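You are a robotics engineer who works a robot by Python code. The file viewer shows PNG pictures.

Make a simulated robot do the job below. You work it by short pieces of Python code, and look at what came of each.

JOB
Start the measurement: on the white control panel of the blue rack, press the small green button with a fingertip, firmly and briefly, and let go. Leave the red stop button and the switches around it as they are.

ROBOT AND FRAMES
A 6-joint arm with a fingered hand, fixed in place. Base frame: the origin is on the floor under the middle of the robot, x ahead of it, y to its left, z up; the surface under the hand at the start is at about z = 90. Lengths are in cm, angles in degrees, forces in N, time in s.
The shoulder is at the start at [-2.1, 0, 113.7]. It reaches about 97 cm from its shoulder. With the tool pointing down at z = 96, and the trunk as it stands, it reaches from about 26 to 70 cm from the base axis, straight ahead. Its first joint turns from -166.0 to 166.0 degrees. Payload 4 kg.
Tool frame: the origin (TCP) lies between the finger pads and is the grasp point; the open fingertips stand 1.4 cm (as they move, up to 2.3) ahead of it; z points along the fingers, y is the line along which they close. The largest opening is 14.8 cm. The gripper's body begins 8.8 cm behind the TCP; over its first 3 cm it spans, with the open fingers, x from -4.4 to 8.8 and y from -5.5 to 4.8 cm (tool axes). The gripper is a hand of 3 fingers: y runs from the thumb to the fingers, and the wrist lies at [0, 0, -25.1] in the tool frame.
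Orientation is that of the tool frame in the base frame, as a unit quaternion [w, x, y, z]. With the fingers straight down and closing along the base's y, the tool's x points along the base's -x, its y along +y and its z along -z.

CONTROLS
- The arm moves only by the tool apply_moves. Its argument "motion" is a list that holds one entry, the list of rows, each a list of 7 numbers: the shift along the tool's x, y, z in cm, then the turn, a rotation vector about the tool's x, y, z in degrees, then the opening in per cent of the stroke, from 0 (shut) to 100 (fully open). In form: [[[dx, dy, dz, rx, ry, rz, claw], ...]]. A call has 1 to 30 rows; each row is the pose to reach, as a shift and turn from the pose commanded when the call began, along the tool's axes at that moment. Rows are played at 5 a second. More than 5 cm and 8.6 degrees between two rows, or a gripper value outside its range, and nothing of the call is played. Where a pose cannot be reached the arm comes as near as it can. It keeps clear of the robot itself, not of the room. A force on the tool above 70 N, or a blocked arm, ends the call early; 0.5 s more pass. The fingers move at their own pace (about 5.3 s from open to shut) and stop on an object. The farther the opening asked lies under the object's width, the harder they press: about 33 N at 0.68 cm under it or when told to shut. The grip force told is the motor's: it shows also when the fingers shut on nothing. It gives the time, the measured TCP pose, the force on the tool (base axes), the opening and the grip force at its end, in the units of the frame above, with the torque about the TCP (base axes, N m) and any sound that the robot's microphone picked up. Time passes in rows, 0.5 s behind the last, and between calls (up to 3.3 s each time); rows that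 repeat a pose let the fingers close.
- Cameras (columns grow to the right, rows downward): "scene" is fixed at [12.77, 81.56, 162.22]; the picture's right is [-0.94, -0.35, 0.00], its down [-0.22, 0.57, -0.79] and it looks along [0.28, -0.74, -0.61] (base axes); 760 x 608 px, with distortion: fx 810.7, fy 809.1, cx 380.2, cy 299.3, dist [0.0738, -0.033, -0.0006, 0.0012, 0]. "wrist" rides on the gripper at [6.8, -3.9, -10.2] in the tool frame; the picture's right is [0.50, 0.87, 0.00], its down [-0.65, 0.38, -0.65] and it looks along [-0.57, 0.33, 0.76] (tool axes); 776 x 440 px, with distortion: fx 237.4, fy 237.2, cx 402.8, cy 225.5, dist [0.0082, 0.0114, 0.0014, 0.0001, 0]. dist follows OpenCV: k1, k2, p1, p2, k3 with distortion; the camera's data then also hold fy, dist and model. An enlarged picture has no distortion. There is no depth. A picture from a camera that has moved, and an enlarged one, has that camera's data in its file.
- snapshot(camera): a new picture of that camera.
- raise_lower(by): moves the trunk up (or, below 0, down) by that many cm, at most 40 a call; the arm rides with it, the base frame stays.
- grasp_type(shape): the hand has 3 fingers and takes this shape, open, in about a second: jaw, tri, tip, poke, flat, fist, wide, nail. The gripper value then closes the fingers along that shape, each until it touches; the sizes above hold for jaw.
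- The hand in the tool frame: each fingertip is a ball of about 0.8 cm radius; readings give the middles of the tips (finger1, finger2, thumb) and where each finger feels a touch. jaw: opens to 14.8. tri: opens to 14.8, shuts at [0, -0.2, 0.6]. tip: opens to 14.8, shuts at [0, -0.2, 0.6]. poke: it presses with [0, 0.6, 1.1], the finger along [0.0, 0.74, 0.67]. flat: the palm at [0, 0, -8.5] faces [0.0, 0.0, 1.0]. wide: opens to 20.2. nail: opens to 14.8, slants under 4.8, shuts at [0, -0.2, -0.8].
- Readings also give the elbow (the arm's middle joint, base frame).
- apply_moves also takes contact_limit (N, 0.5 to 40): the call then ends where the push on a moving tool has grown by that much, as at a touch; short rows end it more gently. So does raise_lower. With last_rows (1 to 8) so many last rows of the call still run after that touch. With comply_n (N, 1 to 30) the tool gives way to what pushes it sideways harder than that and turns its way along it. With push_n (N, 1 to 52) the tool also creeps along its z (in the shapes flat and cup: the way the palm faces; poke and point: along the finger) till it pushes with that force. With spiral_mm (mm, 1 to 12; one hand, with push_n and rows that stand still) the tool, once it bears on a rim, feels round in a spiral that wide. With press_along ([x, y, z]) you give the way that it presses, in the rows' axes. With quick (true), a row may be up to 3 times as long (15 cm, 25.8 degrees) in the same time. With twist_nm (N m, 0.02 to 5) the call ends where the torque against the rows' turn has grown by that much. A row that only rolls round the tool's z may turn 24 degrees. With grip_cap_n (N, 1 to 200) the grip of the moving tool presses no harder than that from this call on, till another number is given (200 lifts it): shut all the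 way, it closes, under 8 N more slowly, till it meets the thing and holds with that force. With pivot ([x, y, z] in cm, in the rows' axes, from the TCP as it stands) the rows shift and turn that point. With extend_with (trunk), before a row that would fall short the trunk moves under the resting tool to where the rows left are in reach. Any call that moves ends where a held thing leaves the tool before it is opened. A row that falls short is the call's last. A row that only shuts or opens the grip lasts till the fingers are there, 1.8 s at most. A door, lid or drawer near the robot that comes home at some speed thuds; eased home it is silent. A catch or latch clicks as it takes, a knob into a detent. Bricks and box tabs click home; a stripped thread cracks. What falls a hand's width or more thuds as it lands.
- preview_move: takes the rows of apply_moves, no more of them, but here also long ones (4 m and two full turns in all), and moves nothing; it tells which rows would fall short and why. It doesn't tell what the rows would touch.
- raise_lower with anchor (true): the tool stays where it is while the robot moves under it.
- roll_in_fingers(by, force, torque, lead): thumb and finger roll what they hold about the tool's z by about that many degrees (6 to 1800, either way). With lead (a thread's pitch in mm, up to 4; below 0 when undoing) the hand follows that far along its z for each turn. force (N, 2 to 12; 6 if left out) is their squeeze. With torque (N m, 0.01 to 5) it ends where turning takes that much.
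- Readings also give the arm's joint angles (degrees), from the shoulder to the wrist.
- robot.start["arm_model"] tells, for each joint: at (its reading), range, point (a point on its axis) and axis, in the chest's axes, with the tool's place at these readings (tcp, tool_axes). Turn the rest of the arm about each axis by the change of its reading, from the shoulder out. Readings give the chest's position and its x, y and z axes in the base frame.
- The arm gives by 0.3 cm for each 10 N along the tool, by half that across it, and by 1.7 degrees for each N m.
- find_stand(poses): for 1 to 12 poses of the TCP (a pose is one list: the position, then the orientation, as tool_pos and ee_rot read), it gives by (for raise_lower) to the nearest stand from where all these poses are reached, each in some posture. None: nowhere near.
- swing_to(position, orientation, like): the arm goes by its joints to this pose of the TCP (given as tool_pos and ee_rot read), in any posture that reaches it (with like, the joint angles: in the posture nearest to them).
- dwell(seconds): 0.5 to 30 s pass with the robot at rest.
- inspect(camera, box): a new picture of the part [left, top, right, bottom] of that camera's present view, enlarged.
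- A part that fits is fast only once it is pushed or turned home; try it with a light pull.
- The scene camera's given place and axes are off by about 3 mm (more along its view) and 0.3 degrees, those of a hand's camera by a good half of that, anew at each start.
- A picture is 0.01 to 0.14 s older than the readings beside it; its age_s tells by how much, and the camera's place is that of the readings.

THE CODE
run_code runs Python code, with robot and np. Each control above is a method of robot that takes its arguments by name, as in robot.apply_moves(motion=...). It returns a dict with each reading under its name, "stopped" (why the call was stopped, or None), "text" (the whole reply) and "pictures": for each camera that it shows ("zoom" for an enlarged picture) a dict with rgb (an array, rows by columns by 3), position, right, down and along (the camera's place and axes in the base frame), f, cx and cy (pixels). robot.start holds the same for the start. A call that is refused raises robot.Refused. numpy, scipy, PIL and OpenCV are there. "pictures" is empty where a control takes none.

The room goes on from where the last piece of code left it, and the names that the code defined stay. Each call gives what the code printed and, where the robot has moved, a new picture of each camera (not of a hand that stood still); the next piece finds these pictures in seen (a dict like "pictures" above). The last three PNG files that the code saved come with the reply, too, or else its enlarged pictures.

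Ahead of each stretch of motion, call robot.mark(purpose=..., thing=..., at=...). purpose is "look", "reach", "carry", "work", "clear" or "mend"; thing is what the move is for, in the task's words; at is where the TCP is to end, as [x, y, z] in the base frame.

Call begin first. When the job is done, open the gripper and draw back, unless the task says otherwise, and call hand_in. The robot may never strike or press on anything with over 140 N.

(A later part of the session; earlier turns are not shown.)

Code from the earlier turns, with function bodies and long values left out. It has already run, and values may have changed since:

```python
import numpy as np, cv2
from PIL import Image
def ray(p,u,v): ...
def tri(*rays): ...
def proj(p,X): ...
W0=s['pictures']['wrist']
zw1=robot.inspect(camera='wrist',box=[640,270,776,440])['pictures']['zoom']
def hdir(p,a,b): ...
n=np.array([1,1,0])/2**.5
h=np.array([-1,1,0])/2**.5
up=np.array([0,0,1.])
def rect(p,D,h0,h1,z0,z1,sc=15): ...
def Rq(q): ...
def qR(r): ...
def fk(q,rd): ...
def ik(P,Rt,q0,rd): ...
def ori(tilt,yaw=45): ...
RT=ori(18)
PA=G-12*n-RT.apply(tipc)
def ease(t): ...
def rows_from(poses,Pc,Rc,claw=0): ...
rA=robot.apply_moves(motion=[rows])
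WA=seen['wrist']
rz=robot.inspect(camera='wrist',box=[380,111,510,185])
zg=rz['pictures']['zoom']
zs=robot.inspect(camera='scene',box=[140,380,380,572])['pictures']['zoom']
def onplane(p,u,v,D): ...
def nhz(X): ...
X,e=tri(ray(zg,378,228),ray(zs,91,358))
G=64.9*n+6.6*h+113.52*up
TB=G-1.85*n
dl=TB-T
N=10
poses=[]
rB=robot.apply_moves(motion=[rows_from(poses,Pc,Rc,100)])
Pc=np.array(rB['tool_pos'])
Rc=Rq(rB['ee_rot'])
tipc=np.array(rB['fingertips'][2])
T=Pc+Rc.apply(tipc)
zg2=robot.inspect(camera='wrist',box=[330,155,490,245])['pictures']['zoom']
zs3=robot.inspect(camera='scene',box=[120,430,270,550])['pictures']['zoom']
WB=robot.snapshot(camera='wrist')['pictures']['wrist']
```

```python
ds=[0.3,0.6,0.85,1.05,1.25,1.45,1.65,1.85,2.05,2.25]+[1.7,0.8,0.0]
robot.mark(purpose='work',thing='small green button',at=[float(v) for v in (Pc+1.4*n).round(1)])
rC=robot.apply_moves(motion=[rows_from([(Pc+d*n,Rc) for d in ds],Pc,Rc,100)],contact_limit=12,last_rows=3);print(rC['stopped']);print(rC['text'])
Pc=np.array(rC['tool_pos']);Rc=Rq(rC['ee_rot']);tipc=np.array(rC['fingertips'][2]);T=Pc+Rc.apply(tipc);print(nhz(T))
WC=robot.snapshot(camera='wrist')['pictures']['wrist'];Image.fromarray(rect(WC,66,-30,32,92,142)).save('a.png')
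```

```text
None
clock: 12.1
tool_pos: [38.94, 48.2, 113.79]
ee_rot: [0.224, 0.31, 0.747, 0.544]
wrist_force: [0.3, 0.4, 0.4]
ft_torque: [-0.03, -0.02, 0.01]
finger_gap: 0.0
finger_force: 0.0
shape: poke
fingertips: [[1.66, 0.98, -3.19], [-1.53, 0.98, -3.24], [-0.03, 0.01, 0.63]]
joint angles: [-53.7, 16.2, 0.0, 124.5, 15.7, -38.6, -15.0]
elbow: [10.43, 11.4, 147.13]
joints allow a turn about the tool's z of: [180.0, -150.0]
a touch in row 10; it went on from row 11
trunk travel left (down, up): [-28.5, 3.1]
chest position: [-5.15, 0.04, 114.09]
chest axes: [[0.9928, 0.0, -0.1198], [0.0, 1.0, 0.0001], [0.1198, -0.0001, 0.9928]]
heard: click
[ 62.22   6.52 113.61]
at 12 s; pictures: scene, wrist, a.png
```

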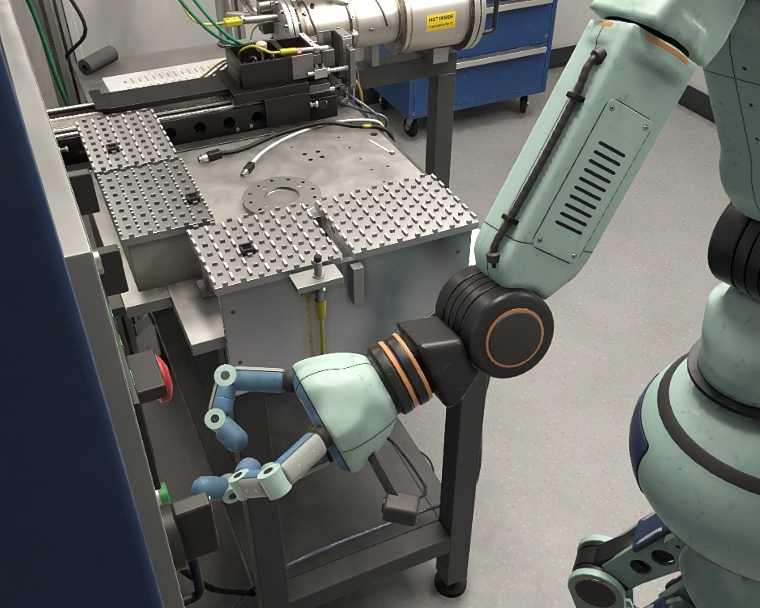

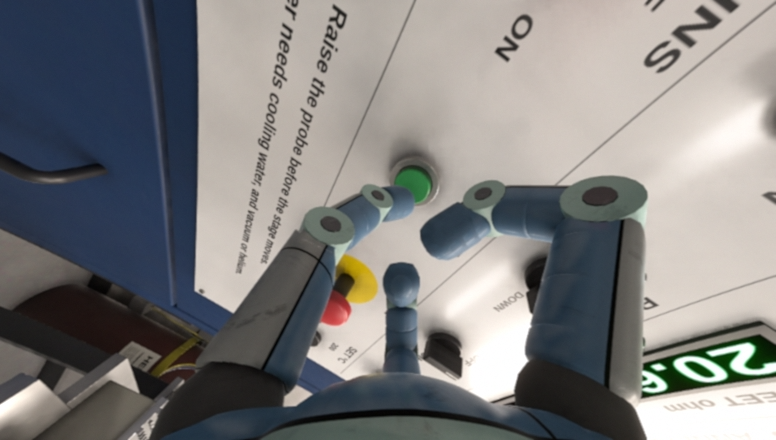

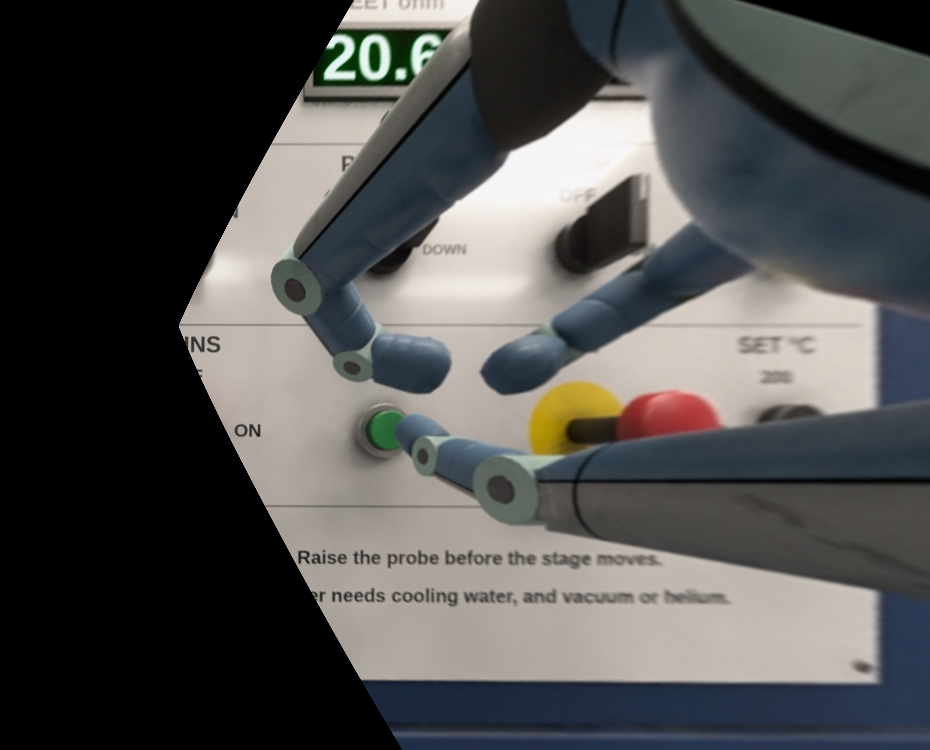

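```python
N=8;poses=[(Pc-11.5*ease(i/N)*n,Rc) for i in range(1,N+1)]
rows=rows_from(poses,Pc,Rc,100)
pv=robot.preview_move(motion=[rows])['text'];print(pv)
if pv.startswith('every row'):
    robot.mark(purpose='clear',thing='small green button',at=[float(v) for v in poses[-1][0].round(1)])
    rD=robot.apply_moves(motion=[rows]);print(rD['text'])
    WD=robot.snapshot(camera='wrist')['pictures']['wrist']
    Image.fromarray(np.hstack([rect(WA,66,-30,26,92,144,12),rect(WD,66,-30,26,92,144,12)])).save('a.png')
```

```text
every row is in reach
fingertips at the last pose, as now bent (base frame): [[27.8, 39.4, 115.7], [30.1, 37.1, 115.7], [31.3, 40.5, 113.6]]
clock: 14.0
tool_pos: [30.99, 40.07, 113.72]
ee_rot: [0.224, 0.31, 0.747, 0.544]
wrist_force: [-0.6, 0.6, -0.5]
ft_torque: [-0.02, 0.0, 0.0]
finger_gap: 0.0
finger_force: 0.1
shape: poke
fingertips: [[1.66, 0.98, -3.19], [-1.53, 0.98, -3.24], [0.0, -0.17, 0.64]]
joint angles: [-56.9, 3.8, 0.0, 144.5, 17.9, -46.4, -14.4]
elbow: [5.85, 5.27, 150.29]
joints allow a turn about the tool's z of: [180.0, -150.0]
trunk travel left (down, up): [-28.5, 3.1]
chest position: [-5.14, 0.05, 114.09]
chest axes: [[0.9928, 0.0, -0.1199], [0.0, 1.0, 0.0], [0.1199, 0.0, 0.9928]]
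at 14 s; pictures: scene, wrist, a.png
```

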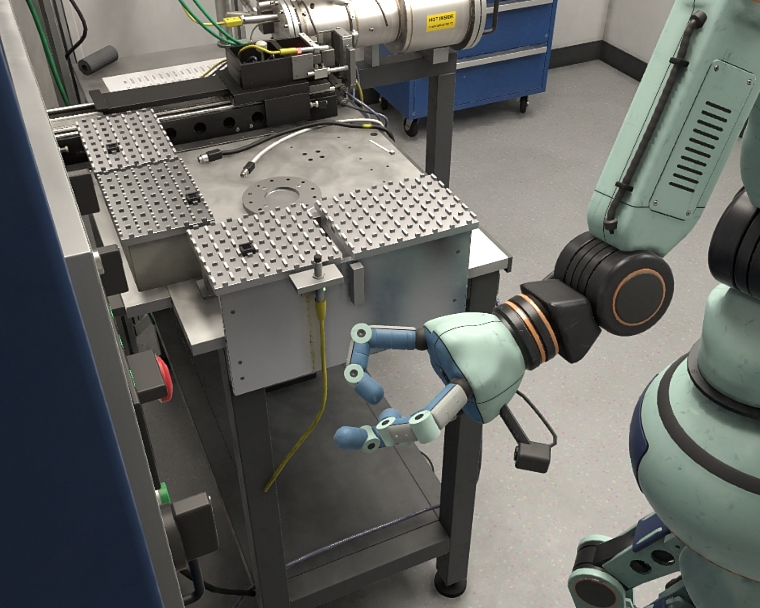

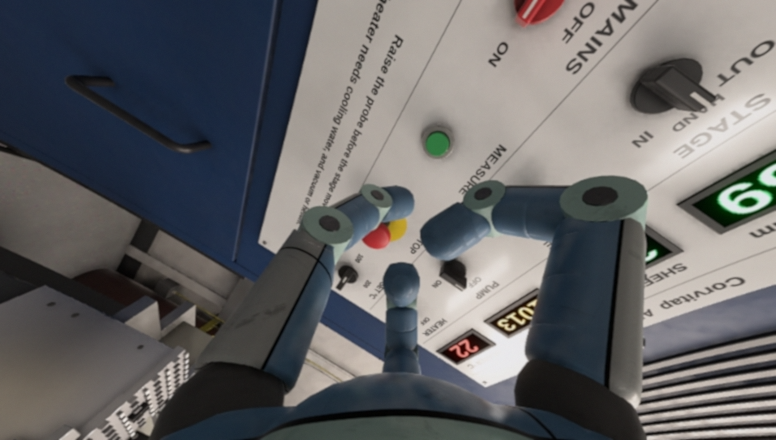

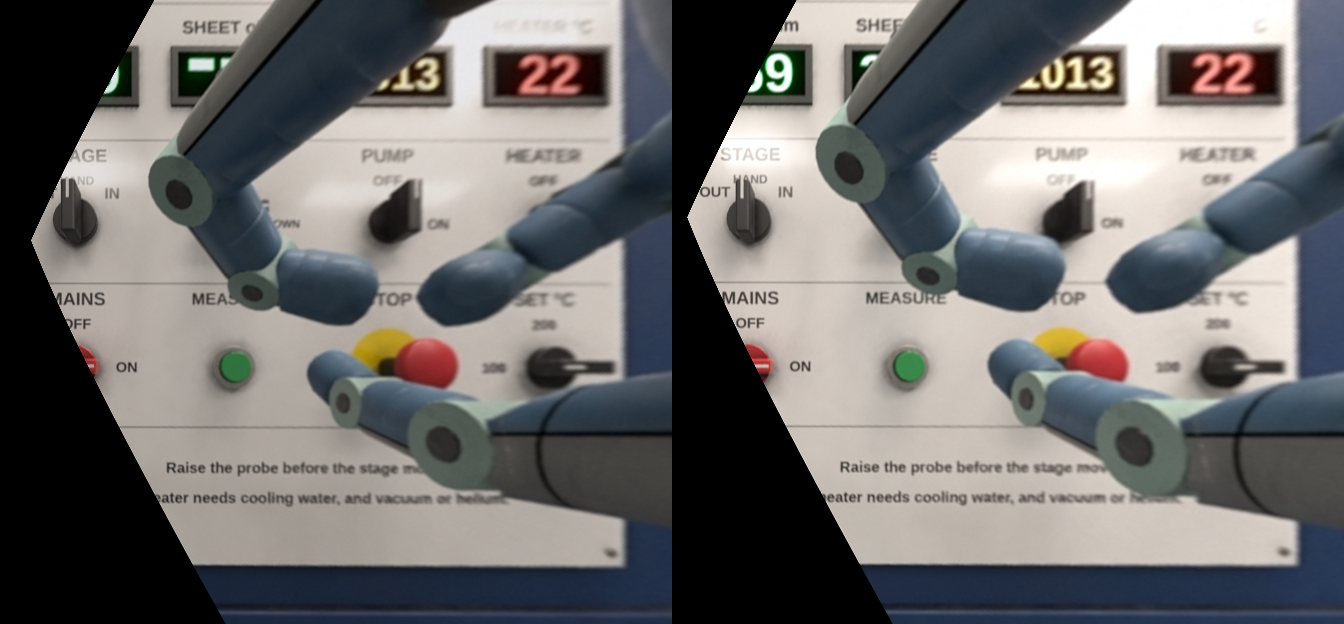

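Request:
hand_in()

```text
Handed in.
```

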